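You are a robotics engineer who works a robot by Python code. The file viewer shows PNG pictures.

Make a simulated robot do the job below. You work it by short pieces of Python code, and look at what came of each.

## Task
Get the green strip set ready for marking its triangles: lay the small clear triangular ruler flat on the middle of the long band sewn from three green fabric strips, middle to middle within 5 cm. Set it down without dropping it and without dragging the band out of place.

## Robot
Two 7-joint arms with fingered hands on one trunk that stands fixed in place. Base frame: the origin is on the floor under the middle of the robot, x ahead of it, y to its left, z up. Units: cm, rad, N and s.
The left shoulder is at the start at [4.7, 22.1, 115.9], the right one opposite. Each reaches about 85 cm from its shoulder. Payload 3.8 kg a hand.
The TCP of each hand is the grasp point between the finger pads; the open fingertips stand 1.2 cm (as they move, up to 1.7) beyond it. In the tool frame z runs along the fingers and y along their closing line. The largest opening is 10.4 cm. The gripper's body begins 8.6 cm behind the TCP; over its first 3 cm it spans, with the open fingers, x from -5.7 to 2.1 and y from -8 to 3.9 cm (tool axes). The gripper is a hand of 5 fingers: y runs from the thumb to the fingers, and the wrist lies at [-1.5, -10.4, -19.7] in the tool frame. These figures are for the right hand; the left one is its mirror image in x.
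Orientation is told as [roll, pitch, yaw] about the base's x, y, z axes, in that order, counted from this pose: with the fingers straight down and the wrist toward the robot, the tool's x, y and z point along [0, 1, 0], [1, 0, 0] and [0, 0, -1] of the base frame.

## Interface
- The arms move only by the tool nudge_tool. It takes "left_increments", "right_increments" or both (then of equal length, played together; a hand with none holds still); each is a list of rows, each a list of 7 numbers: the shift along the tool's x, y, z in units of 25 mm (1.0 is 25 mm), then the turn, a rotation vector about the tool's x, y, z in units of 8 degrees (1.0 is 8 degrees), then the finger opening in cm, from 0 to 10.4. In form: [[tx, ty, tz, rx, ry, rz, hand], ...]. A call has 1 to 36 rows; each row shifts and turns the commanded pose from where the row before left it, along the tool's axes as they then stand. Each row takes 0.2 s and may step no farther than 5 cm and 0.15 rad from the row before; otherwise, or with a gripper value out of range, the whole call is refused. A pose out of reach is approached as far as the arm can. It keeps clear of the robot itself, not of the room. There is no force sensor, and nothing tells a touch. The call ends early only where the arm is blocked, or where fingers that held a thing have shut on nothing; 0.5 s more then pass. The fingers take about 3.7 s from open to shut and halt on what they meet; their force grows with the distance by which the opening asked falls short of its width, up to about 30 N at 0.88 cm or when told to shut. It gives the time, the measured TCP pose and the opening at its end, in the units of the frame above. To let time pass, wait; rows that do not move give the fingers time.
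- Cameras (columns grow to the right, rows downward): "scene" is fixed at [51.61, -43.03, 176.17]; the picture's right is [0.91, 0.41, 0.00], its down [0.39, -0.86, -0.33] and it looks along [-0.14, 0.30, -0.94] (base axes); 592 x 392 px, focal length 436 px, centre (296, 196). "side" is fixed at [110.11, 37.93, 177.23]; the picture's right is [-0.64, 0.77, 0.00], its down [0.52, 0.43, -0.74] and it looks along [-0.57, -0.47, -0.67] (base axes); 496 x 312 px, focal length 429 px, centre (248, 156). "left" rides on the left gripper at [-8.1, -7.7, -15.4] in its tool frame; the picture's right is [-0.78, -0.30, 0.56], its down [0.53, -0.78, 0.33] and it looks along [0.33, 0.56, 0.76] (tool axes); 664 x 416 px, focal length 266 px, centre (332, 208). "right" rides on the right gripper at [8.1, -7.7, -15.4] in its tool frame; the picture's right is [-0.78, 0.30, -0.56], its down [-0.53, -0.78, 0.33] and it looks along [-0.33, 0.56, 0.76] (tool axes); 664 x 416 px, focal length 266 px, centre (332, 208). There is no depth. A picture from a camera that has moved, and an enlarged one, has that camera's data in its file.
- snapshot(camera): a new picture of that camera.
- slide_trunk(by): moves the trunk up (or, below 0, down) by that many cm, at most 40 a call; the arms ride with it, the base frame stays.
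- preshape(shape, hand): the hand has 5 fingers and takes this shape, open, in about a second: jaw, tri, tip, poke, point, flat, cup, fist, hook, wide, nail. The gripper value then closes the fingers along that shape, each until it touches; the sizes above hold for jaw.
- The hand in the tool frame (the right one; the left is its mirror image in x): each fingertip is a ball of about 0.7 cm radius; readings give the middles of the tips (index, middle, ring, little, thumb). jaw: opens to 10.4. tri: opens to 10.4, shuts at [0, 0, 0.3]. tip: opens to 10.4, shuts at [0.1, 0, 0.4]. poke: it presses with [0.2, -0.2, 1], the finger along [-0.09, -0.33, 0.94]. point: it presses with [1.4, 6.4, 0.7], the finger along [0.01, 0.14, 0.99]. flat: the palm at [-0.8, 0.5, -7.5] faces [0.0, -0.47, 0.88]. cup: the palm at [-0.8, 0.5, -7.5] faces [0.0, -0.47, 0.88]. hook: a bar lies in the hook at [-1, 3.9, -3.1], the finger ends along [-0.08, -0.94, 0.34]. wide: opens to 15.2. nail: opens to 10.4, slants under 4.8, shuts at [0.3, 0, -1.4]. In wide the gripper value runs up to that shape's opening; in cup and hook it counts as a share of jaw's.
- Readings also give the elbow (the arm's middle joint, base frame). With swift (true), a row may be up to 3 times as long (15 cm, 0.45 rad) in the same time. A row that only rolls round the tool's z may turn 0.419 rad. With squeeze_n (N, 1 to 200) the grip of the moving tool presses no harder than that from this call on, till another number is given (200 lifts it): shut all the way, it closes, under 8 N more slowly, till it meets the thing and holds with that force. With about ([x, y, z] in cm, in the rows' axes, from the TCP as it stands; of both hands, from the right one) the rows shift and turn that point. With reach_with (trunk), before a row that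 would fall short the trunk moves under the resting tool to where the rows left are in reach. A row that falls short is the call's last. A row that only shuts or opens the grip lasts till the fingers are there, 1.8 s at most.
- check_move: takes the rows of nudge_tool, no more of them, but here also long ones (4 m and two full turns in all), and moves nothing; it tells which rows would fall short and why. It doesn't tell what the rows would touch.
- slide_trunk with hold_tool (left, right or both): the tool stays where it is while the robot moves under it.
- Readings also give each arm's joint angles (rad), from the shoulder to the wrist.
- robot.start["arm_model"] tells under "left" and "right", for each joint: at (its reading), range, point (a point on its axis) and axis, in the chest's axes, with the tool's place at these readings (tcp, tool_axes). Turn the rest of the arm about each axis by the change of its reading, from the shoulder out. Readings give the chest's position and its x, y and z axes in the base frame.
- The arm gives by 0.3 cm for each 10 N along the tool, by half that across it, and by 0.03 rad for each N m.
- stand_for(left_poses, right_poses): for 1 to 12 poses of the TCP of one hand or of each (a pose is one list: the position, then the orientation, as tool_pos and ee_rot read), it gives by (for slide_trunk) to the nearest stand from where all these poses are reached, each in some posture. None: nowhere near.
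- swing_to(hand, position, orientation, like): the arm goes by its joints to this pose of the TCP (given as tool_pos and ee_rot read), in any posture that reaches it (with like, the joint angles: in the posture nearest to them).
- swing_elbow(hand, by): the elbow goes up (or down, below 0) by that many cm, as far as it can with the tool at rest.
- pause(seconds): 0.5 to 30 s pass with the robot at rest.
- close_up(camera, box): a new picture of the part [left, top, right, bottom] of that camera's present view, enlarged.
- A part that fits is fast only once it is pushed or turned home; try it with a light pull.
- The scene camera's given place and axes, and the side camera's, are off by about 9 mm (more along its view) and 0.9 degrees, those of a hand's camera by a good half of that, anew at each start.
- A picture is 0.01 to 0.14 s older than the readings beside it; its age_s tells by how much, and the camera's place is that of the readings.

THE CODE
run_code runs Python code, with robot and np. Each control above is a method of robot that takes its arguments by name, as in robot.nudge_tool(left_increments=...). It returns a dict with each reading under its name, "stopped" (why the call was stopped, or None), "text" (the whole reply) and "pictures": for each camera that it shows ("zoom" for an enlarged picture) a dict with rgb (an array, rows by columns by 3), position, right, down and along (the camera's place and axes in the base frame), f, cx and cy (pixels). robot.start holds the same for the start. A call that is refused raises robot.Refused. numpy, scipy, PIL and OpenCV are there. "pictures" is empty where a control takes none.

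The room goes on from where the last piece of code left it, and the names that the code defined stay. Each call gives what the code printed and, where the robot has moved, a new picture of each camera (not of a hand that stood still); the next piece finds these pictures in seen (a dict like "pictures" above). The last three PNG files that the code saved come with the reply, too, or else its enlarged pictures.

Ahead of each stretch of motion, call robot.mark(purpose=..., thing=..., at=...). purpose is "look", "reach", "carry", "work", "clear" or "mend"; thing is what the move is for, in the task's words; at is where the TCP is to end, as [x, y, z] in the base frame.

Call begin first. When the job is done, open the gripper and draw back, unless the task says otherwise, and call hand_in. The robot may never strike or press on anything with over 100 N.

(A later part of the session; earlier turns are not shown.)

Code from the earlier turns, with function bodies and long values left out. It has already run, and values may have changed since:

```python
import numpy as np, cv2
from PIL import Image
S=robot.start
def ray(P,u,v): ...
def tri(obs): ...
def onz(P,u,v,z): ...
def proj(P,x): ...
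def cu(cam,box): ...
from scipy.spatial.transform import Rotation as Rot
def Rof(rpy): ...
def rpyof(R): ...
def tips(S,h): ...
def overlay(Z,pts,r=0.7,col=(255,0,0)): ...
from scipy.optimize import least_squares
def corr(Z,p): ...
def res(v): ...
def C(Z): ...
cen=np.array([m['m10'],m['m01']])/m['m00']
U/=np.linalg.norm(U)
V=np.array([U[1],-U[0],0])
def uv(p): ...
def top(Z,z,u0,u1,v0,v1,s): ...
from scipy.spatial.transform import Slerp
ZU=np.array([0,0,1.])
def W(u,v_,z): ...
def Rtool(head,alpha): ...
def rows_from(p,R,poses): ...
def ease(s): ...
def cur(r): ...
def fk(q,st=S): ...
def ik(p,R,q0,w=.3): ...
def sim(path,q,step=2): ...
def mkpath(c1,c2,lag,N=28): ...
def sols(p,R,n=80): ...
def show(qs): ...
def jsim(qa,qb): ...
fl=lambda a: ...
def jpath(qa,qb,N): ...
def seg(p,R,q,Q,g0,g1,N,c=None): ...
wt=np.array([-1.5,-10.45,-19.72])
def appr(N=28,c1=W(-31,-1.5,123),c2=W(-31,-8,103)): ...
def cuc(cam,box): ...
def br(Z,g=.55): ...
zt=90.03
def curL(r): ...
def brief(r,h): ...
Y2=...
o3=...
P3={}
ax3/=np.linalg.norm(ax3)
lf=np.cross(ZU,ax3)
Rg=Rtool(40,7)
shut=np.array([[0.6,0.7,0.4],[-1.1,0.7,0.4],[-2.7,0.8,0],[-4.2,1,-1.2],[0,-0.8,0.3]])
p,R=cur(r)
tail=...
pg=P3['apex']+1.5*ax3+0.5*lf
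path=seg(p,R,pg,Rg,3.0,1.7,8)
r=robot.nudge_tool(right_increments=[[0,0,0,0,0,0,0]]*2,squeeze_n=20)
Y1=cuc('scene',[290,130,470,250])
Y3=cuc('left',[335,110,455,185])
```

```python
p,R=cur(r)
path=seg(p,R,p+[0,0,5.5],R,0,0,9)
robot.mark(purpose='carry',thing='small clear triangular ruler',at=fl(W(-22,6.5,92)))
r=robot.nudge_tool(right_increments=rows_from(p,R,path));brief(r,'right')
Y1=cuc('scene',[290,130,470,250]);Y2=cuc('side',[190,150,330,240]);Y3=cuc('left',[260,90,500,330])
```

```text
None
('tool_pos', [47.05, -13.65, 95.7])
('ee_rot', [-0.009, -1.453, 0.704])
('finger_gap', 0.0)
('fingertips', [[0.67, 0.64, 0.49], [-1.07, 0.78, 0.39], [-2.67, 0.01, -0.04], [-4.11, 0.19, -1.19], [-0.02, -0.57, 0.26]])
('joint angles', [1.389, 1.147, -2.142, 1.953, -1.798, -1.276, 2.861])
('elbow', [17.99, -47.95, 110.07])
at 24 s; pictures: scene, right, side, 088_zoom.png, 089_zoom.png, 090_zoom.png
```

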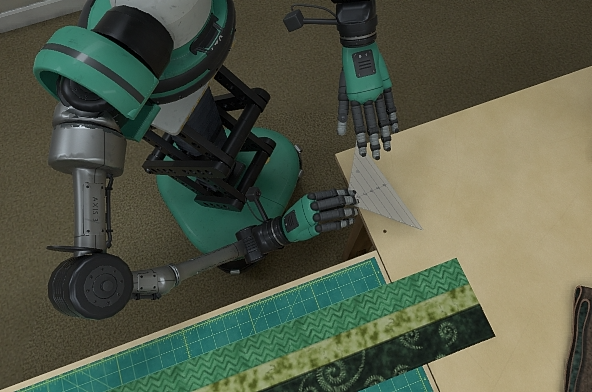

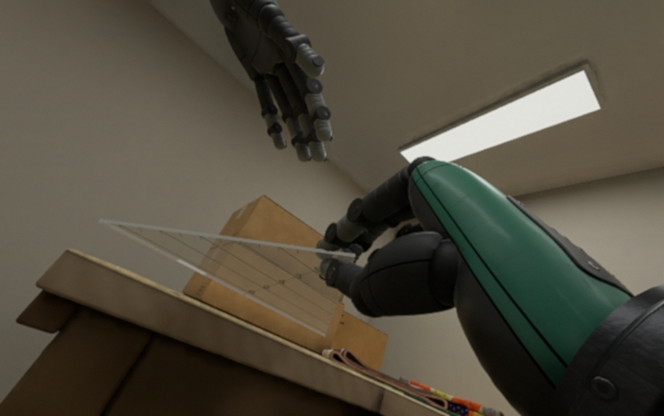

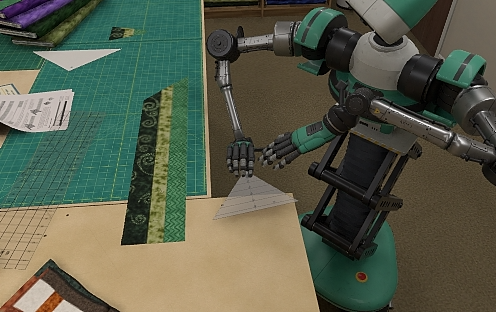

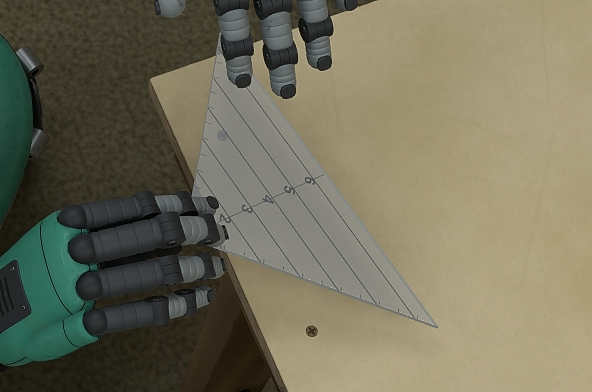

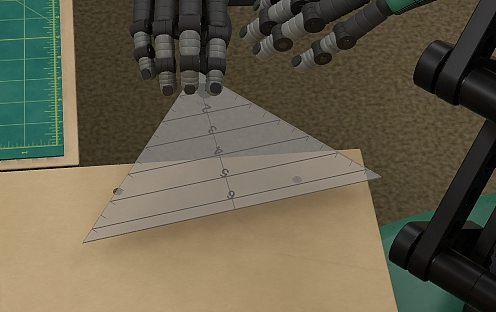

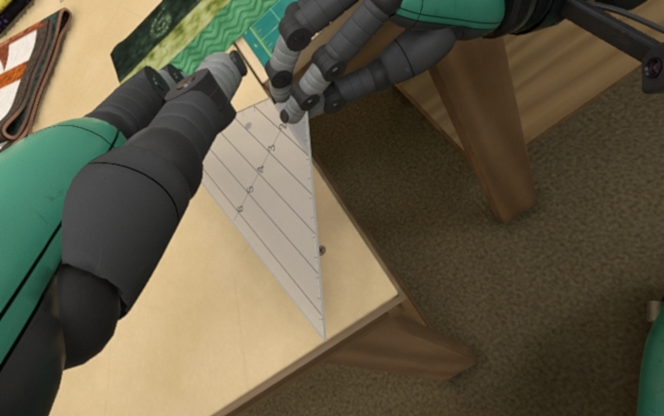

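```python
Y4=cuc('right',[90,190,390,378])
Image.fromarray(br(Y4,.7)).resize((1328,832),Image.BICUBIC).save('a.png')
Fr=dict(seen['right']);Fr['cam']='right';Fr=C(Fr)
model={'apex':[0,0,0],'cA':[11.68,11.68,0],'cB':[11.68,-11.68,0],'mid':[11.68,0,0]}
def fitruler(ob,x0):
    def f(x):
        Rm=Rot.from_rotvec(x[3:]).as_matrix()
        return np.concatenate([proj(Z,x[:3]+Rm@model[k])-[u,w] for k,o in ob.items() for Z,u,w in o])
    s=least_squares(f,x0);Rm=Rot.from_rotvec(s.x[3:]).as_matrix()
    print('res',np.round(s.fun,1))
    pts={k:s.x[:3]+Rm@m for k,m in model.items()}
    for k,x in pts.items(): print(k,x,uv(x))
    return s.x[:3],Rm,pts
ob={'cA':[(Y1,219.5,31),(Y2,381.5,177),(Y3,325.5,340),(Fr,98,219.5)],'cB':[(Y1,438,326),(Y2,82.5,242)],'mid':[(Y1,324,175),(Y2,234.5,209),(Y3,237,217)],'apex':[(Fr,355,253)]}
ra,rR,rp=fitruler(ob,np.r_[46.4,-15,96,0,0,.95])
p,R=cur(r);print('in tool',{k:R.T@(x-p) for k,x in rp.items()});print(R.T@rR, np.degrees(Rot.from_matrix(rR).as_euler('xyz')))
```

```text
res [ 0.4  1.4 -0.2 -0.2  2.4 -1.1  1.7 -0.5 -0.7  1.5 -0.6 -0.6  0.2 -1.1
  0.4 -0.6 -1.6  3.1 -2.7 -0. ]
apex [ 46.43 -14.93  96.67] [-3.18 -9.58]
cA [42.88  0.59 92.26] [  5.29 -23.06]
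cB [ 62.21 -12.52  92.42] [ 9.67 -0.11]
mid [52.55 -5.97 92.34] [  7.48 -11.58]
in tool {'apex': array([-0.59,  0.81, -1.4 ]), 'cA': array([13.61, -2.7 ,  6.28]), 'cB': array([-8.84, -1.81, 12.67]), 'mid': array([ 2.38, -2.26,  9.47])}
[[ 0.25  0.96  0.11]
 [-0.26 -0.04  0.96]
 [ 0.93 -0.27  0.24]] [-0.42 21.75 55.7 ]
at 24 s; pictures: a.png
```

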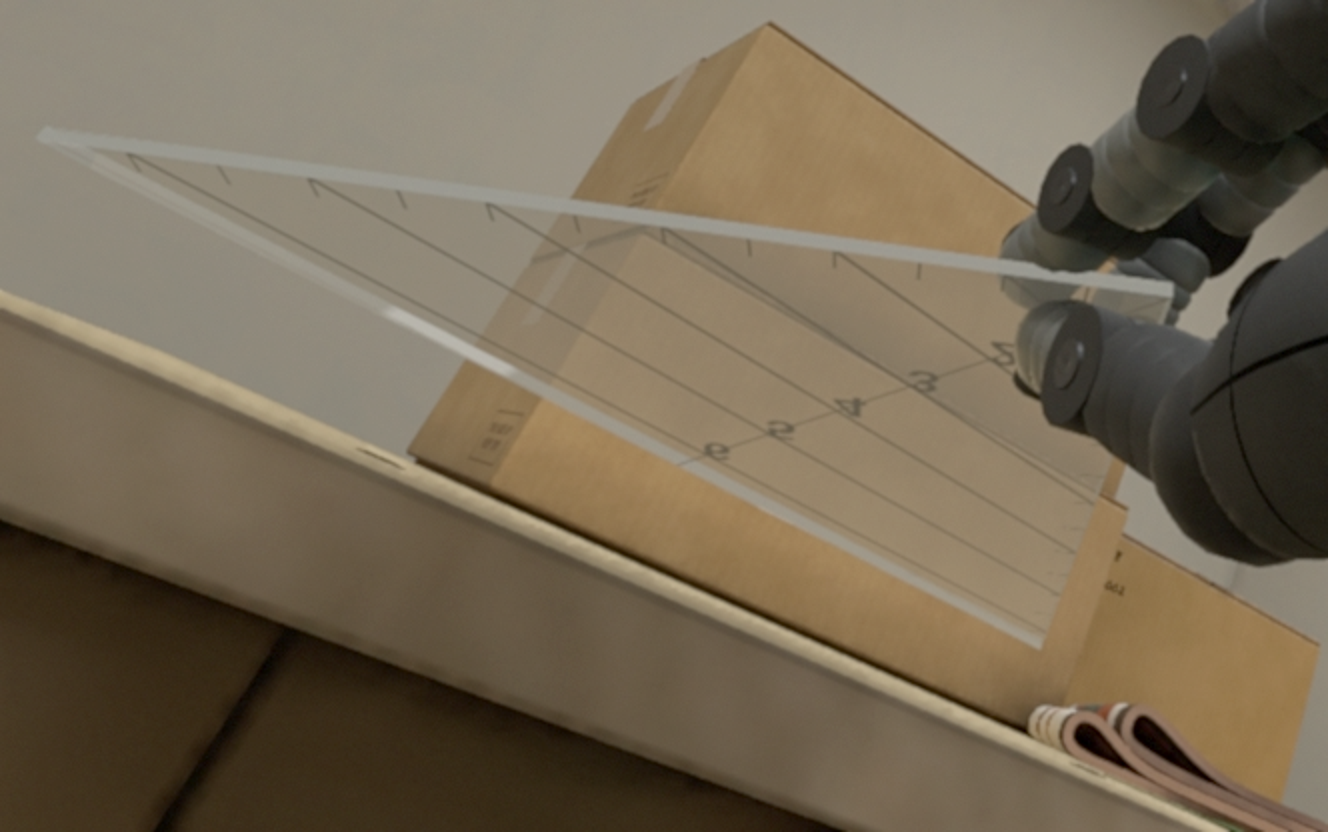

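```python
rT={k:R.T@(x-p) for k,x in rp.items()};rRT=R.T@rR
Y5=cuc('left',[360,30,620,193])
im=br(Y5,.7);im=cv2.resize(im,None,fx=2,fy=2,interpolation=cv2.INTER_CUBIC)
for y in range(-12,5,2):
    a,b=[proj(Y5,p+R@np.array([0.3,y,z]))*2 for z in(-20,2)];cv2.line(im,tuple(a.astype(int)),tuple(b.astype(int)),(255,0,0) if y==0 else (255,255,0),1)
for z in range(-20,3,2):
    a,b=[proj(Y5,p+R@np.array([0.3,y,z]))*2 for y in(-12,4)];cv2.line(im,tuple(a.astype(int)),tuple(b.astype(int)),(255,0,0) if z%10==0 else (255,255,0),1)
Image.fromarray(im).save('a.png')
def Rplace(slope): return Rot.from_euler('xyz',[0,slope,-45],degrees=True).as_matrix()@rRT.T
Rp=Rplace(28);hyp=W(-22,18.1,90.4+.3)
pT=hyp-Rp@rT['mid'];pH=pT+[0,0,2.5];print(pT,uv(pT),Rp)
N=26;path=[];sl=Slerp([0,1],Rot.from_matrix([R,Rp]));wa=p+R@wt;wb=pH+Rp@wt
for i in range(1,N+1):
    s=ease(i/N);Q=sl(s).as_matrix();w=wa+(wb-wa)*s+ZU*3.2*np.sin(np.pi*i/N)**1.5-V*1.0*np.sin(np.pi*s)
    path.append((w-Q@wt,Q,0))
sim(path,np.array(r['right_joint angles']))
print([round(min((q+Q@x)[2] for x in rT.values()),1) for q,Q,g in path])
print(robot.check_move(right_increments=rows_from(p,R,path+[(W(-22,7,92.5),Rplace(50),0),(W(-22,3,92.5),Rplace(58),0),(W(-22,0,100),Rplace(50),0)]))['text'])
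```

```text
[ 46.5  -41.27  95.07] [-21.78   9.08] [[ 0.87  0.13  0.47]
 [ 0.49 -0.18 -0.86]
 [-0.02  0.97 -0.22]]
code34:15: RuntimeWarning: invalid value encountered in scalar power
  s=ease(i/N);Q=sl(s).as_matrix();w=wa+(wb-wa)*s+ZU*3.2*np.sin(np.pi*i/N)**1.5-V*1.0*np.sin(np.pi*s)
0 [ 1.39  1.15 -2.14  1.96 -1.79 -1.27  2.85] 0.0 elb [-47.  -7. 110.] wr [-23. -10.  88.] tcp [ -2. -10.  96.]
2 [ 1.39  1.16 -2.12  1.98 -1.73 -1.26  2.8 ] 0.0 elb [-47.  -7. 110.] wr [-23. -11.  88.] tcp [-2. -9. 96.]
4 [ 1.39  1.17 -2.09  2.01 -1.63 -1.27  2.71] 0.0 elb [-47.  -7. 110.] wr [-22. -11.  89.] tcp [-2. -7. 97.]
6 [ 1.39  1.18 -2.06  2.04 -1.5  -1.29  2.59] 0.0 elb [-48.  -7. 110.] wr [-22. -11.  90.] tcp [-2. -4. 98.]
8 [ 1.38  1.19 -2.03  2.06 -1.35 -1.35  2.45] 0.0 elb [-48.  -7. 111.] wr [-21. -12.  91.] tcp [-3. -1. 99.]
10 [ 1.37  1.19 -1.99  2.08 -1.2  -1.44  2.3 ] 0.0 elb [-48.  -7. 110.] wr [-21. -12.  92.] tcp [-4.  2. 99.]
12 [ 1.36  1.19 -1.95  2.09 -1.07 -1.56  2.18] 0.0 elb [-47.  -7. 110.] wr [-20. -12.  93.] tcp [ -7.   4. 100.]
14 [ 1.34  1.17 -1.92  2.09 -0.96 -1.7   2.07] 0.0 elb [-47.  -7. 110.] wr [-19. -12.  93.] tcp [-10.   7. 100.]
16 [ 1.32  1.16 -1.89  2.08 -0.87 -1.84  1.98] 0.0 elb [-47.  -7. 110.] wr [-19. -12.  93.] tcp [-13.   8. 100.]
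18 [ 1.24  1.15 -1.8   2.07 -0.83 -1.96  1.9 ] 0.0 elb [-47.  -7. 109.] wr [-18. -12.  93.] tcp [-16.   9.  99.]
20 [ 0.82  1.13 -1.33  2.05 -0.94 -1.96  1.75] 0.01 elb [-48.  -9. 105.] wr [-18. -12.  93.] tcp [-19.   9.  99.]
22 [ 0.58  1.07 -1.06  2.03 -1.03 -1.96  1.65] 0.0 elb [-49. -11. 102.] wr [-18. -12.  92.] tcp [-21.   9.  98.]
24 [ 0.47  1.02 -0.94  2.01 -1.08 -1.96  1.6 ] 0.0 elb [-49. -12. 100.] wr [-17. -12.  92.] tcp [-22.   9.  98.]
Traceback (most recent call last):
  File "code34", line 17, in <module>
    sim(path,np.array(r['right_joint angles']))
    ~~~^^^^^^^^^^^^^^^^^^^^^^^^^^^^^^^^^^^^^^^^
  File "code11", line 18, in sim
    q,e=ik(p,R,q);pts=fk(q)[2]
        ~~^^^^^^^
  File "code11", line 15, in ik
    s=least_squares(f,np.clip(q0,rng[:,0]+.051,rng[:,1]-.051),bounds=(rng[:,0]+.05,rng[:,1]-.05));return s.x,np.linalg.norm(s.fun[:6])
ValueError: Residuals are not finite in the initial point.
at 24 s; pictures: a.png
```

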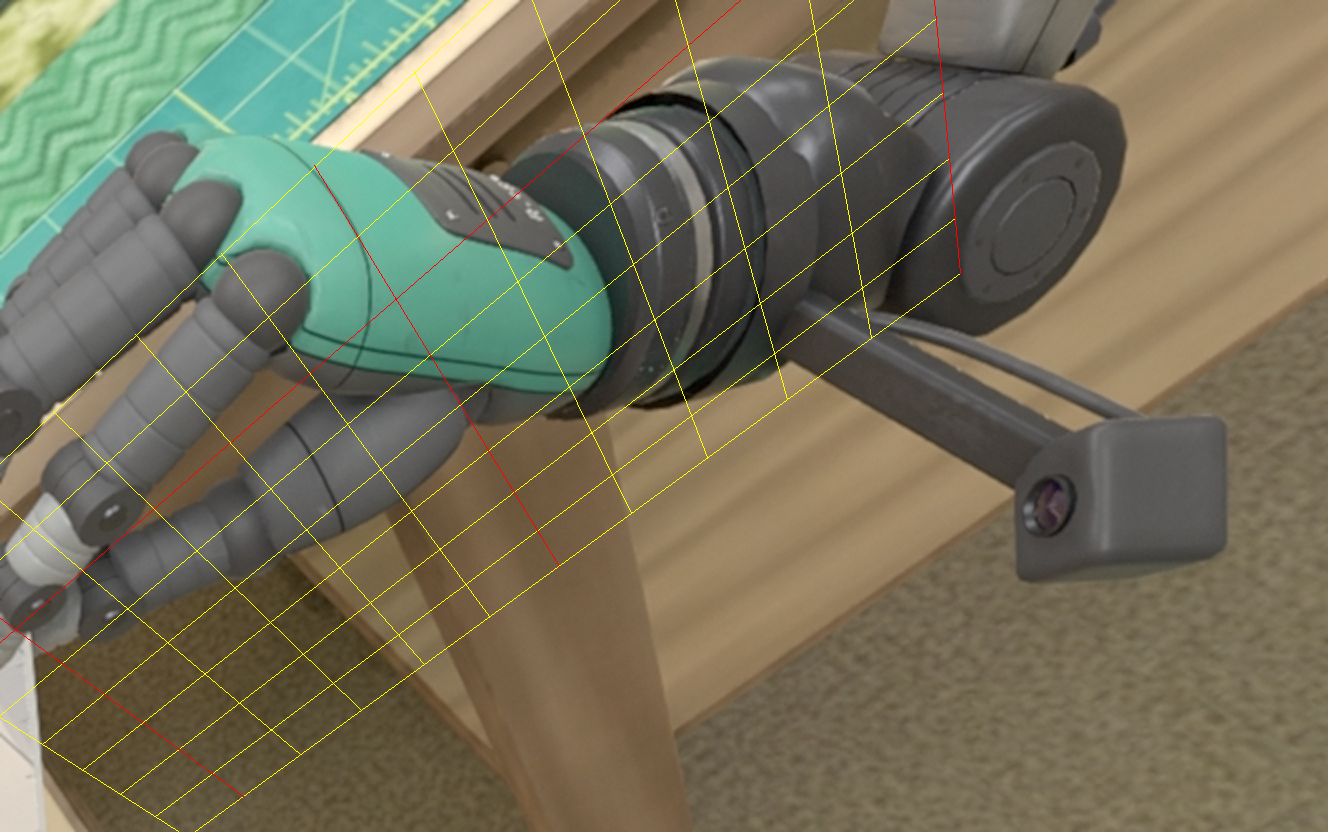

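```python
pH=pT+[0,0,3.0]
N=32;path=[];wb=pH+Rp@wt
for i in range(1,N+1):
    s=ease(i/N);Q=sl(s).as_matrix();w=wa+(wb-wa)*s+ZU*3.2*abs(np.sin(np.pi*i/N))**1.3-V*1.0*np.sin(np.pi*s)
    path.append((w-Q@wt,Q,0))
print([round(float(min((q+Q@x)[2] for x in rT.values())),1) for q,Q,g in path])
t=robot.check_move(right_increments=rows_from(p,R,path+[(W(-22,7,92.5),Rplace(52),0),(W(-22,3,92.5),Rplace(60),0),(W(-22,0,100),Rplace(50),0)]))['text'];print(t)
if t.startswith('every row'):
    robot.mark(purpose='carry',thing='small clear triangular ruler',at=fl(W(-22,8,92.5)))
    r=robot.nudge_tool(right_increments=rows_from(p,R,path));brief(r,'right');print(pH,r['clock'])
    Y1=cuc('scene',[130,240,400,392]);Y2=cuc('side',[125,100,265,190]);Y3=cuc('left',[330,0,570,150])
```

```text
[92.4, 92.7, 93.0, 93.3, 93.7, 94.0, 94.3, 94.6, 94.8, 95.1, 95.3, 95.5, 95.6, 95.8, 95.8, 95.9, 95.9, 95.9, 95.9, 95.8, 95.7, 95.6, 95.4, 95.3, 95.1, 94.9, 94.7, 94.5, 94.3, 94.0, 93.8, 93.7]
every row is in reach
right fingertips at the last pose, as now bent (base frame): [[40.8, -35.4, 100.2], [39.3, -36.3, 100.6], [37.5, -36.5, 100.4], [35.9, -36.4, 101.4], [39.7, -35.0, 99.5]]
None
('tool_pos', [46.52, -41.49, 98.03])
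('ee_rot', [-0.088, -1.342, -0.979])
('finger_gap', 0.0)
('fingertips', [[0.7, 0.48, 0.48], [-0.96, 0.66, 0.38], [-2.67, 0.01, -0.04], [-4.11, 0.19, -1.19], [0.08, -0.7, 0.37]])
('joint angles', [0.569, 1.065, -1.044, 2.023, -1.021, -2.005, 1.621])
('elbow', [12.99, -46.41, 101.87])
[ 46.5  -41.27  98.07] 30.3
at 30 s; pictures: scene, right, side, 096_zoom.png, 097_zoom.png, 098_zoom.png
```

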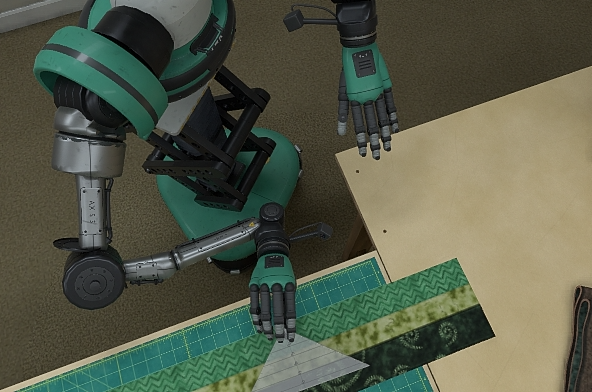

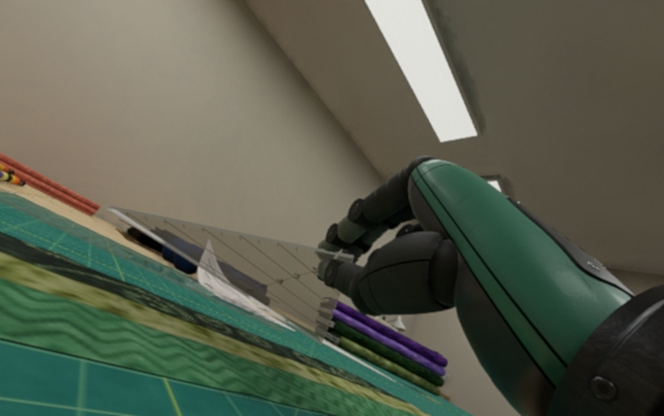

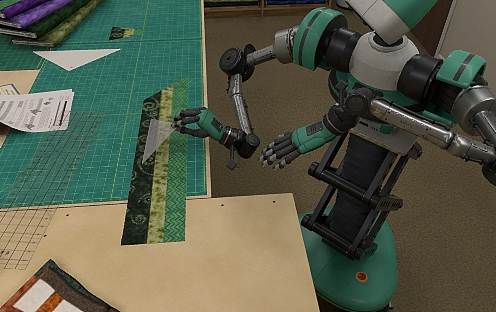

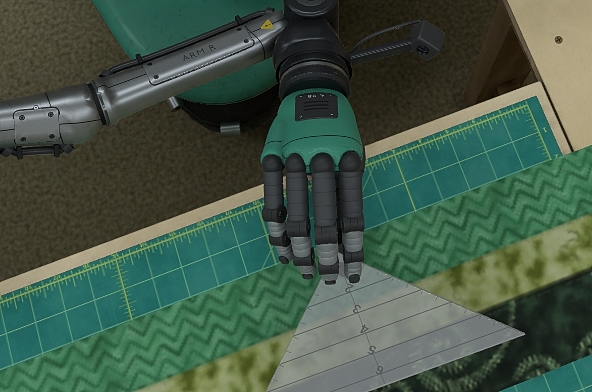

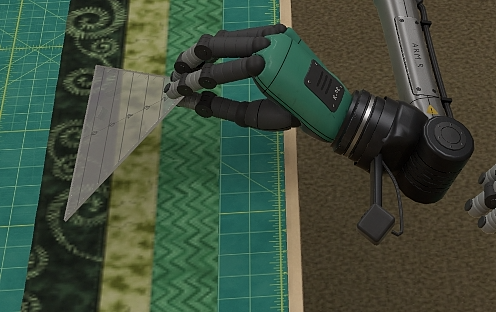

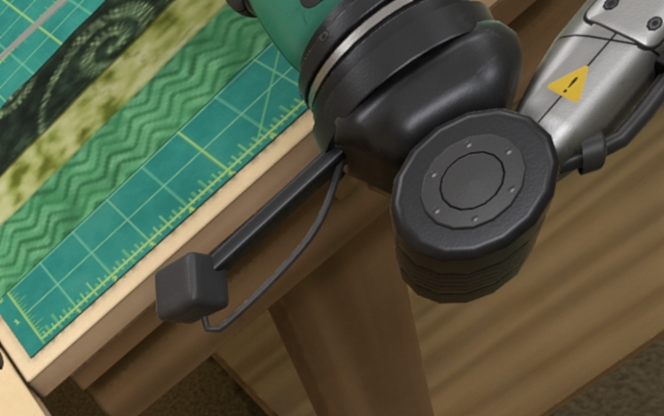

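```python
Y4=cuc('right',[90,190,390,378])
Fr=dict(seen['right']);Fr['cam']='right';Fr=C(Fr)
p,R=cur(r)
ob={'cA':[(Y1,526,334),(Y2,64,222),(Fr,104,206.5)],'cB':[(Y2,95,66)],'mid':[(Y1,383.5,386),(Y2,81,135)],'apex':[(Fr,354,255)]}
ra,rR,rp=fitruler(ob,np.r_[p+R@rT['apex'],Rot.from_matrix(R@rRT).as_rotvec()])
print('in tool',{k:R.T@(x-p) for k,x in rp.items()});print(np.degrees(Rot.from_matrix(rR).as_euler('xyz')))
for x in tips(r,'right'): print(rR.T@(x-ra))
Image.fromarray(overlay(Y4,list(rp.values()),.25)).resize((1328,832),Image.BICUBIC).save('a.png')
```

```text
res [-2.  -1.   1.6 -1.1  2.5  0.1  0.2 -1.7  1.4 -0.7  0.5  2.1 -5.1 -0.5]
apex [ 45.47 -40.99  99.02] [-22.31   8.15]
cA [ 61.35 -40.05  94.58] [-10.43  18.73]
cB [ 44.62 -56.26  92.78] [-33.71  18.34]
mid [ 52.99 -48.16  93.68] [-22.07  18.54]
in tool {'apex': array([-0.7 ,  0.74, -1.14]), 'cA': array([13.73, -1.75,  6.5 ]), 'cB': array([-8.71, -2.57, 12.92]), 'mid': array([ 2.51, -2.16,  9.71])}
[  4.98  27.2  -43.62]
[1.96 0.89 0.2 ]
[ 1.36 -0.67  0.29]
[ 0.66 -2.22 -0.5 ]
[-0.85 -3.28 -0.66]
[ 1.98  0.28 -0.99]
at 30 s; pictures: a.png
```

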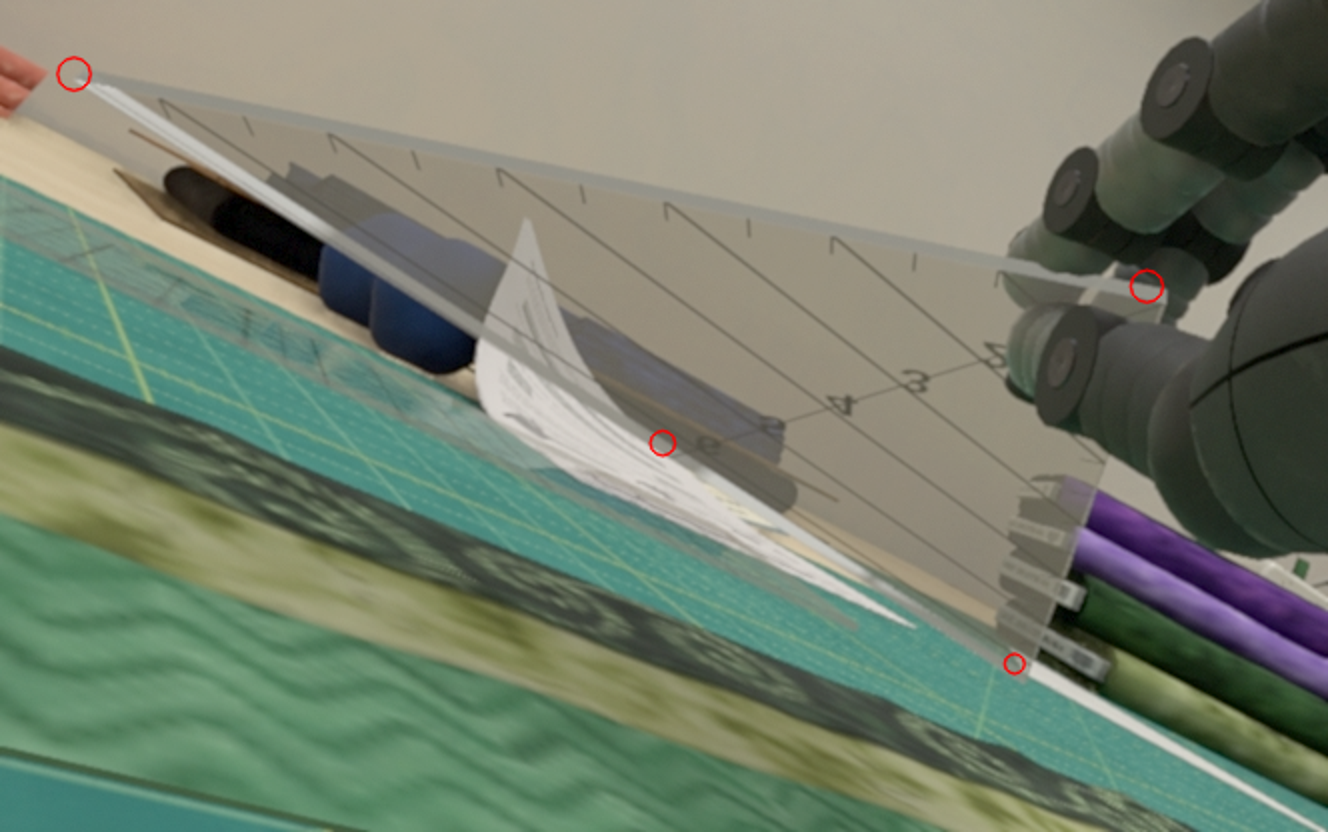

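```python
rT={k:R.T@(x-p) for k,x in rp.items()};rRT=R.T@rR
Rp=Rot.from_euler('xyz',[0.8,29,-44.6],degrees=True).as_matrix()@rRT.T
pT=W(-22,18.2,90.55)-Rp@rT['mid'];print(pT,uv(pT),Rp)
path=seg(p,R,pT,Rp,0,0,9)
t=robot.check_move(right_increments=rows_from(p,R,path))['text'];print(t)
if t.startswith('every row'):
    r=robot.nudge_tool(right_increments=rows_from(p,R,path));brief(r,'right')
    Y1=cuc('scene',[130,240,400,392]);Y2=cuc('side',[125,100,265,190]);Y4=cuc('right',[90,190,390,378])
```

```text
[ 46.52 -41.21  95.17] [-21.72   9.05] [[ 0.86  0.19  0.47]
 [ 0.5  -0.16 -0.85]
 [-0.09  0.97 -0.24]]
every row is in reach
right fingertips at the last pose, as now bent (base frame): [[47.3, -41.2, 95.6], [45.9, -42.0, 95.9], [44.1, -42.4, 95.5], [42.3, -42.2, 96.1], [46.5, -41.2, 94.6]]
None
('tool_pos', [46.45, -41.13, 95.15])
('ee_rot', [-0.383, -1.318, -0.671])
('finger_gap', 0.0)
('fingertips', [[0.73, 0.51, 0.41], [-1.02, 0.58, 0.35], [-2.67, 0.01, -0.04], [-4.11, 0.19, -1.19], [0.13, -0.63, 0.3]])
('joint angles', [0.295, 0.946, -0.778, 1.976, -1.176, -1.845, 1.55])
('elbow', [9.6, -44.43, 97.63])
at 33 s; pictures: scene, right, side, 103_zoom.png, 104_zoom.png, 105_zoom.png
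```

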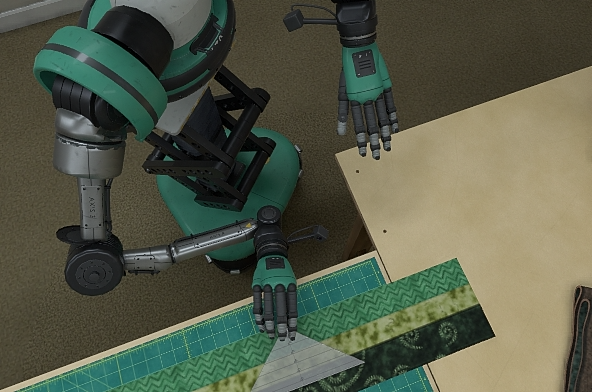

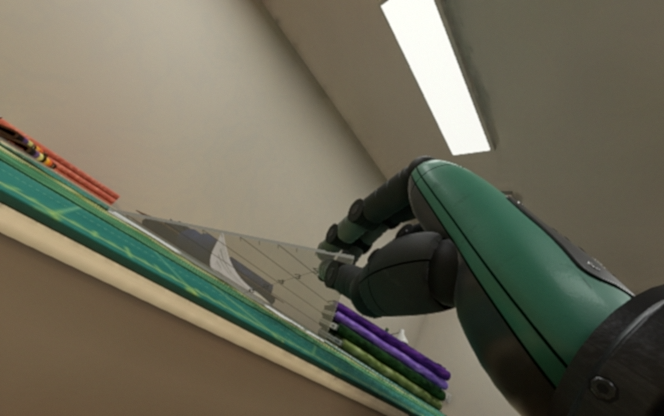

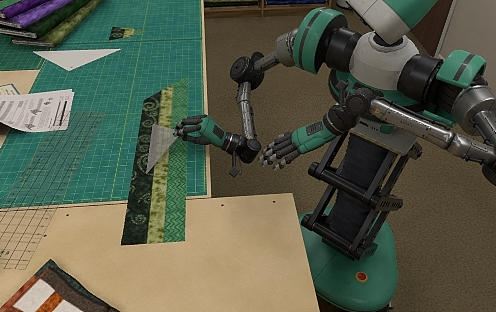

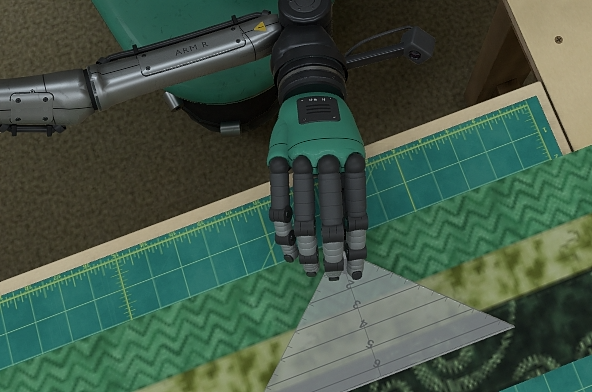

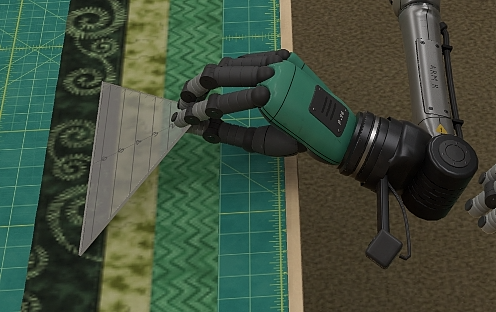

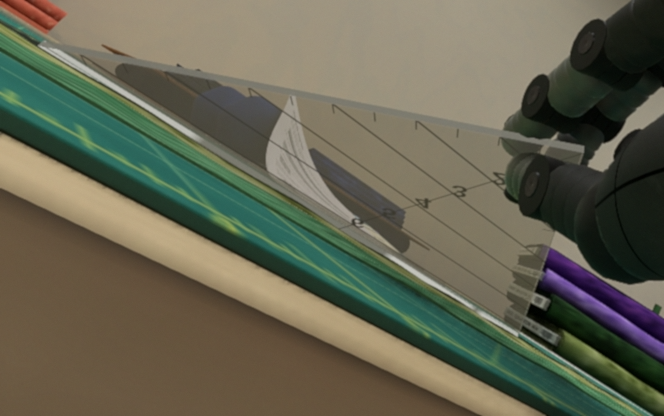

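```python
p,R=cur(r)
ob={'cA':[(Y1,515,326),(Y2,79,255.5),(Y4,38,38)],'cB':[(Y2,101.5,81)],'mid':[(Y1,381,377),(Y2,91,160)],'apex':[(Y4,584,146)]}
ra,rR,rp=fitruler(ob,np.r_[p+R@rT['apex'],Rot.from_matrix(R@rRT).as_rotvec()])
print(np.degrees(Rot.from_matrix(rR).as_euler('xyz')))
th=tips(r,'right')[4];tl=R.T@(th-p);print('thumb',uv(th),th[2],rR.T@(th-ra))
def tpos(t,L): return np.array([-L*np.cos(t)-.6*np.sin(t),L*np.sin(t)-.6*np.cos(t)])
t0=Rot.from_matrix(rR).as_euler('xyz')[1];L0=9.8
def pitch(d): return Rot.from_rotvec(U*np.radians(d)).as_matrix()
print((pitch(13)@R)[:,2])
path=[];N=11
for i in range(1,N+1):
    s=ease(i/N);d=tpos(t0+(np.radians(14)-t0)*s,L0+.15*s)-tpos(t0,L0)
    Q=pitch(13*s)@R;x=th+d[0]*V+d[1]*ZU
    path.append((x-Q@tl,Q,0))
print(uv(x),x[2])
t=robot.check_move(right_increments=rows_from(p,R,path))['text'];print(t)
if t.startswith('every row') and Q[2,2]<-.4 and 91.8<x[2]<92.7:
    robot.mark(purpose='carry',thing='small clear triangular ruler',at=fl(path[-1][0]))
    r=robot.nudge_tool(right_increments=rows_from(p,R,path),squeeze_n=7);brief(r,'right')
    Y1=cuc('scene',[130,240,400,392]);Y2=cuc('side',[125,100,265,190]);Y4=cuc('right',[90,130,420,337])
```

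```text
res [ 0.2 -2.7  2.7  0.2  2.8  0.9  0.2 -1.7  2.3 -0.9  1.3  1.8 -3.5 -0.3]
apex [ 45.36 -40.32  96.1 ] [-21.91   7.6 ]
cA [ 60.93 -39.5   90.65] [-10.33  18.04]
cB [ 44.4  -56.01  91.01] [-33.69  18.  ]
mid [ 52.67 -47.76  90.83] [-22.01  18.02]
[ -0.99  26.84 -45.49]
thumb [-21.69   9.1 ] 94.45827519310609 [ 2.08  0.25 -0.79]
[ 0.42 -0.8  -0.44]
[-21.69   8.32] 92.39377789322054
every row is in reach
right fingertips at the last pose, as now bent (base frame): [[46.9, -40.7, 93.4], [45.5, -41.6, 93.7], [43.7, -42.0, 93.6], [42.0, -41.9, 94.5], [45.9, -40.6, 92.5]]
None
('tool_pos', [45.92, -40.64, 93.18])
('ee_rot', [-0.32, -1.095, -0.732])
('finger_gap', 0.0)
('fingertips', [[0.63, 0.55, 0.38], [-1.08, 0.52, 0.27], [-2.67, 0.01, -0.04], [-4.11, 0.19, -1.19], [-0.07, -0.97, 0.28]])
('joint angles', [0.164, 0.874, -0.59, 2.079, -1.04, -1.752, 1.424])
('elbow', [7.82, -43.2, 96.02])
at 35 s; pictures: scene, right, side, 109_zoom.png, 110_zoom.png, 111_zoom.png
```

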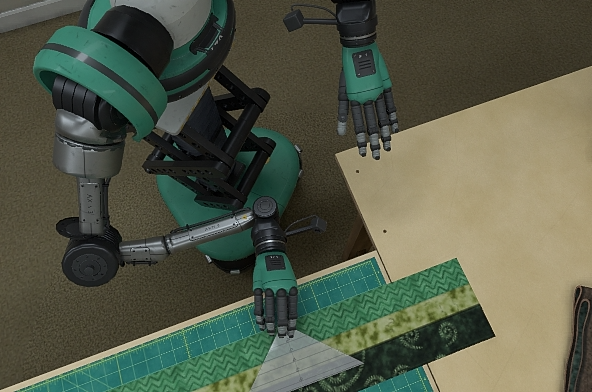

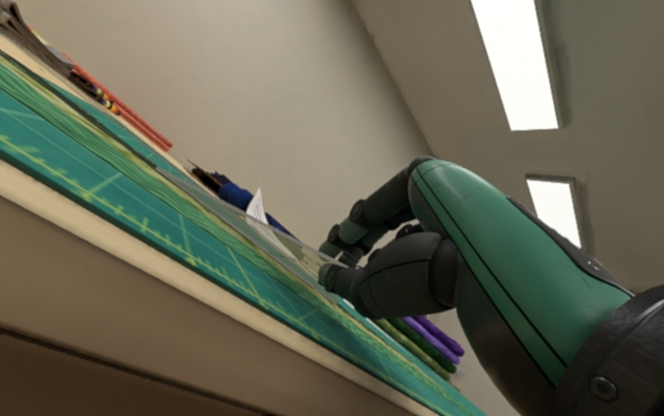

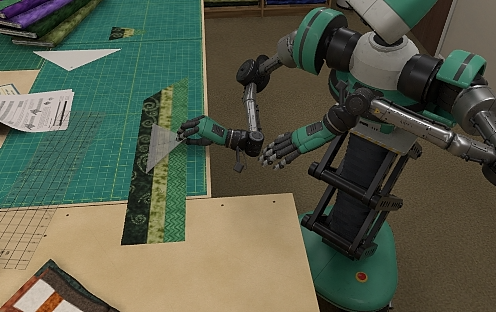

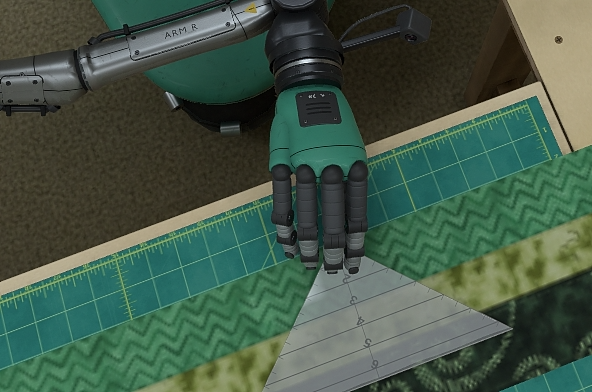

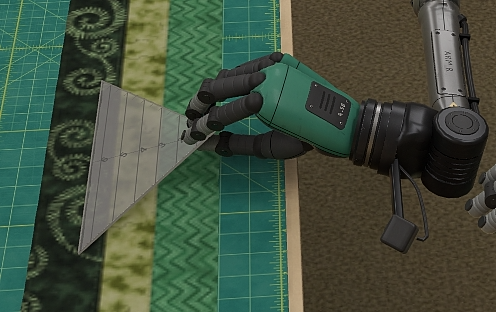

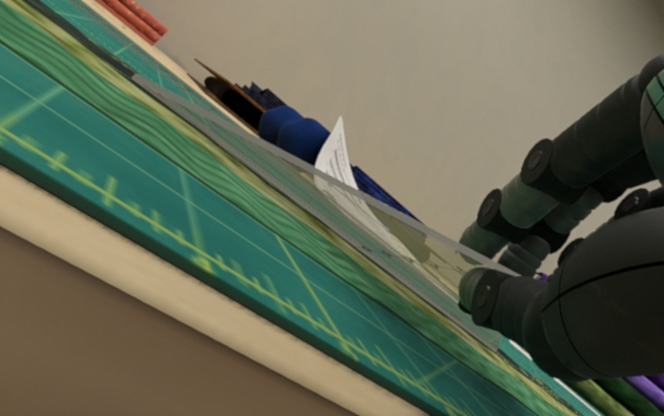

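```python
p,R=cur(r);th=tips(r,'right')[4];print(uv(th),th[2])
back=-V+0.25*U
path=[];N=22
for i in range(1,N+1):
    g=min(2.1,0.9+0.4*i)
    s1=ease(i/9);s2=ease((i-3)/(N-3))
    Q=pitch(13*s1)@R
    dv=0.25*s1+3.1*s2
    x=th+back*dv
    x[2]=th[2]-.3+(91.65-th[2]+.3)*s1-0.3*ease((dv-1.2)/1.0)
    path.append((x-Q@np.array([0,-.72-.52*g,.27]),Q,g))
print(uv(x),x[2])
t=robot.check_move(right_increments=rows_from(p,R,path))['text'];print(t)
if t.startswith('every row'):
    robot.mark(purpose='clear',thing='small clear triangular ruler',at=fl(path[-1][0]))
    r=robot.nudge_tool(right_increments=rows_from(p,R,path));brief(r,'right');print([(uv(x),round(x[2],2)) for x in tips(r,'right')])
    Y1=cuc('scene',[130,240,400,392]);Y2=cuc('side',[125,100,265,190]);Y4=cuc('right',[90,130,420,337])
```

```text
[-21.91   8.  ] 92.20608332479851
[-21.07   4.65] 91.35000000000001
every row is in reach
right fingertips at the last pose, as now bent (base frame): [[45.5, -38.4, 92.9], [44.1, -39.3, 93.3], [42.5, -39.7, 93.5], [40.9, -39.7, 94.6], [44.3, -38.0, 92.1]]
None
('tool_pos', [44.62, -38.03, 92.84])
('ee_rot', [-0.304, -0.866, -0.747])
('finger_gap', 2.13)
('fingertips', [[0.65, 1.74, 0.37], [-1.14, 1.65, 0.46], [-2.73, 1.78, -0.04], [-4.27, 2.03, -1.16], [-0.06, -1.94, 0.37]])
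('joint angles', [0.134, 0.798, -0.494, 2.218, -0.873, -1.773, 1.223])
('elbow', [7.01, -42.17, 94.42])
[(array([-20.25,   6.98]), np.float64(93.81)), (array([-21.99,   6.65]), np.float64(94.03)), (array([-23.38,   6.06]), np.float64(94.75)), (array([-24.56,   5.1 ]), np.float64(95.93)), (array([-21.02,   4.46]), np.float64(91.15))]
at 40 s; pictures: scene, right, side, 115_zoom.png, 116_zoom.png, 117_zoom.png
```

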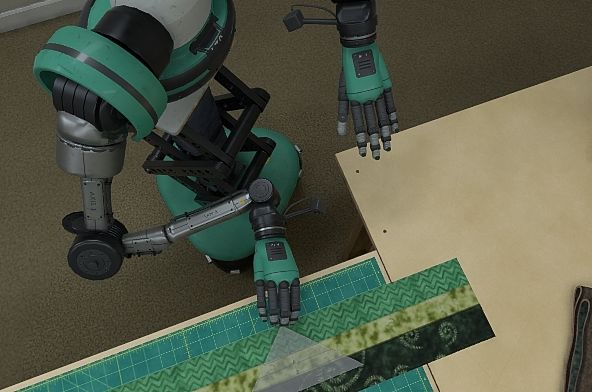

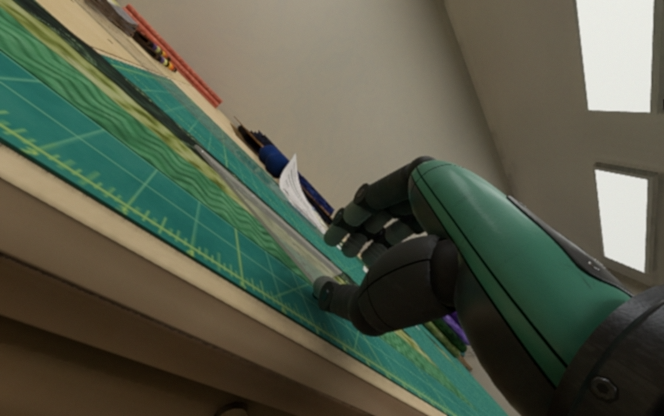

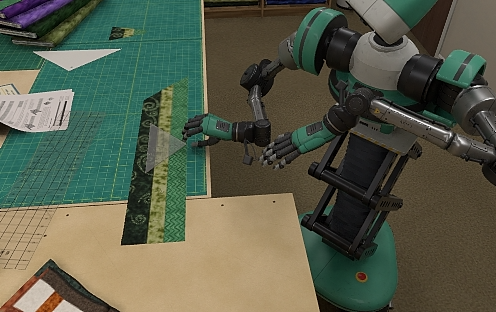

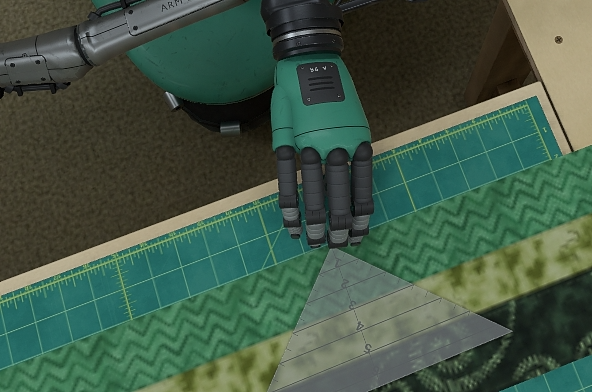

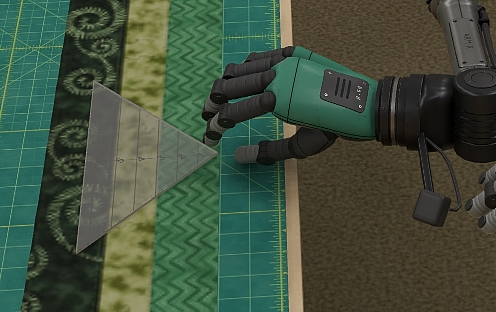

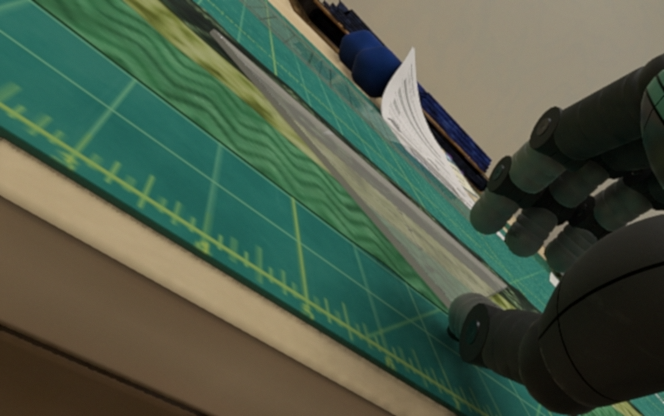

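```python
p,R=cur(r)
q=W(-21,2.5,103.5);Q=pitch(-22)@R
path=seg(p,R,q,Q,2.1,2.1,18,c=p+[0,0,5]-1.8*V)
path=[(a,b,min(10.4,2.1+max(0,i-3)*0.62)) for i,(a,b,g) in enumerate(path)]
print([round(float((a+b@[0,-.72-.52*g,.27])[2]),1) for a,b,g in path])
sim(path,np.array(r['right_joint angles']),4)
t=robot.check_move(right_increments=rows_from(p,R,path))['text'];print(t)
if t.startswith('every row'):
    robot.mark(purpose='clear',thing='small clear triangular ruler',at=fl(q))
    r=robot.nudge_tool(right_increments=rows_from(p,R,path));brief(r,'right')
    Y1=cuc('scene',[130,240,400,392]);Y2=cuc('side',[125,100,265,190])
    Sn=robot.snapshot(camera='side')['pictures']['side'];Sn['cam']='side'
    Image.fromarray(np.vstack([top(C(P),zt+.5,-80,25,-5,35,9) for P in(S['pictures']['side'],Sn)])).save('a.png')
    Image.fromarray(Y1['rgb']).save('b.png');Image.fromarray(Y2['rgb']).save('c.png')
```

```text
[91.4, 91.6, 92.0, 92.5, 92.9, 93.3, 93.8, 94.3, 94.9, 95.5, 96.0, 96.5, 96.9, 97.3, 97.5, 97.7, 97.6, 97.6]
0 [ 0.13  0.79 -0.5   2.22 -0.88 -1.78  1.22] 0.0 elb [-50. -18.  94.] wr [-17. -16.  97.] tcp [-21.   5.  93.]
4 [ 0.14  0.8  -0.53  2.25 -0.95 -1.8   1.22] 0.0 elb [-50. -18.  95.] wr [-17. -17.  98.] tcp [-21.   5.  95.]
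8 [ 0.16  0.82 -0.56  2.28 -1.07 -1.83  1.2 ] 0.0 elb [-50. -17.  95.] wr [-17. -18.  98.] tcp [-21.   4.  98.]
12 [ 0.19  0.85 -0.59  2.31 -1.18 -1.84  1.17] 0.0 elb [-50. -17.  96.] wr [-17. -19.  99.] tcp [-21.   3. 101.]
16 [ 0.2   0.86 -0.61  2.33 -1.24 -1.85  1.16] 0.0 elb [-50. -16.  96.] wr [-17. -19. 100.] tcp [-21.   3. 103.]
17 [ 0.2   0.86 -0.61  2.33 -1.25 -1.85  1.15] 0.0 elb [-50. -16.  96.] wr [-17. -19. 100.] tcp [-21.   2. 104.]
every row is in reach
right fingertips at the last pose, as now bent (base frame): [[43.6, -36.7, 105.1], [42.1, -37.5, 105.2], [40.6, -38.0, 105.6], [38.7, -37.9, 106.4], [42.2, -36.1, 101.7]]
None
('tool_pos', [42.6, -36.18, 103.66])
('ee_rot', [-0.355, -1.243, -0.697])
('finger_gap', 9.79)
('fingertips', [[0.55, 5.77, 0.33], [-1.11, 5.84, 0.34], [-2.78, 5.94, -0.01], [-4.35, 5.77, -1.87], [-0.03, -5.88, 0.26]])
('joint angles', [0.098, 0.744, -0.475, 2.337, -1.311, -1.716, 1.11])
('elbow', [6.8, -40.89, 93.37])
at 44 s; pictures: scene, right, side, a.png, b.png, c.png
```

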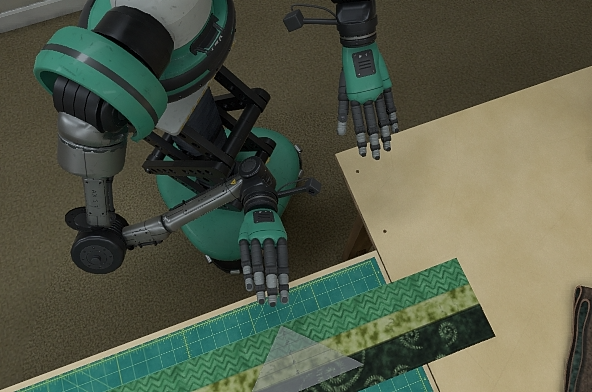

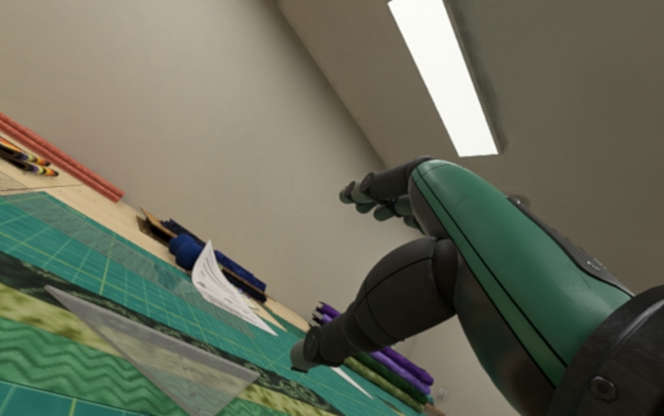

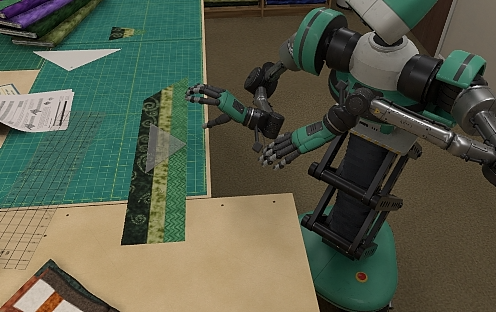

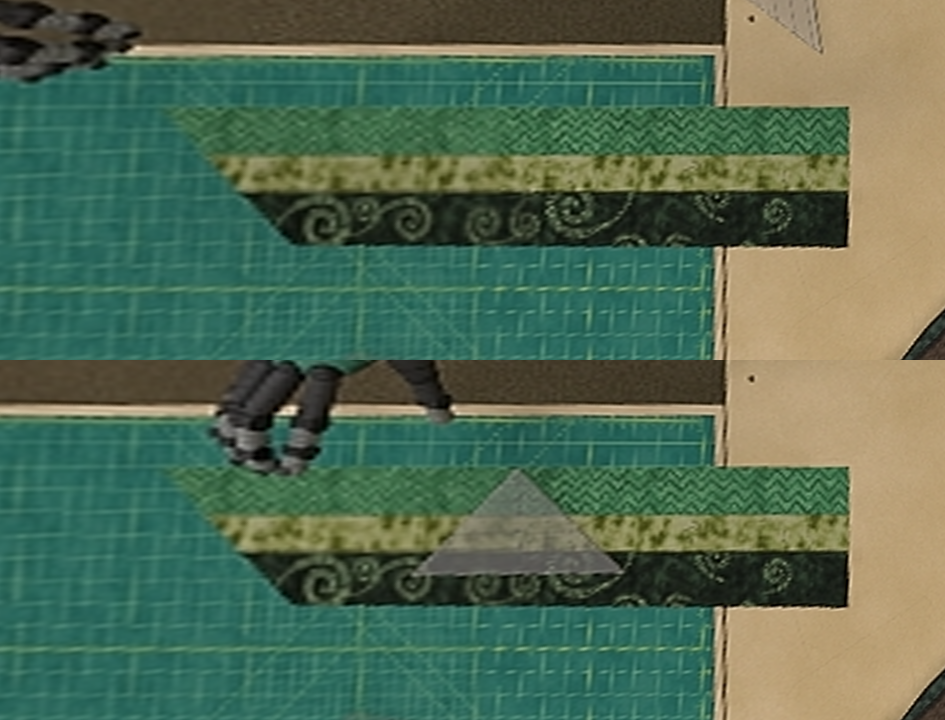

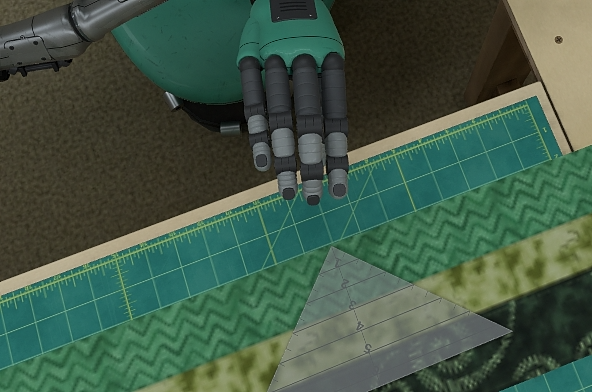

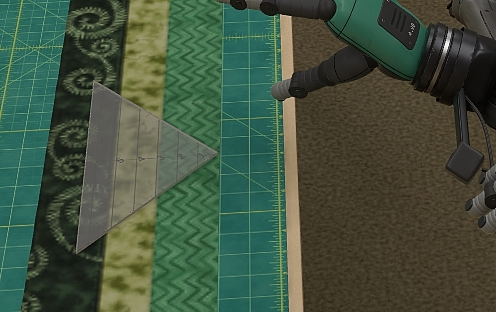

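```python
Fr=dict(seen['right']);Fr['cam']='right';Fr=C(Fr)
ob={'cA':[(Y1,514,330.5),(Y2,76,253),(Fr,44,286)],'cB':[(Y2,94,81.5),(Fr,259,373)],'apex':[(Y1,331.5,246),(Y2,218,153)]}
ra,rR,rp=fitruler(ob,np.r_[W(-22,7,90.8),0,0,-.78])
c=(rp['apex']+rp['cA']+rp['cB'])/3
print('tilt',np.degrees(np.arccos(rR[2,2])),'centroid',uv(c),'to band centroid',np.linalg.norm(c[:2]-cen),'to band box middle',np.linalg.norm(uv(c)-[-24.1,14.6]))
```

```text
res [-0.9  0.3  0.4  0.4 -0.2 -0.7  0.1 -1.2 -1.2  0.5  0.4  0.3  0.1 -0.1]
apex [ 44.47 -40.33  90.56] [-22.54   6.98]
cA [ 60.99 -40.12  90.58] [-10.72  18.52]
cB [ 44.68 -56.84  90.63] [-34.08  18.79]
mid [ 52.84 -48.48  90.6 ] [-22.4   18.66]
tilt 0.25224015818922496 centroid [-22.45  14.76] to band centroid 1.964384549424498 to band box middle 1.6598841981674615
at 44 s; pictures: none, as the robot has not moved
```

Request:
hand_in()

```text
Handed in.
```

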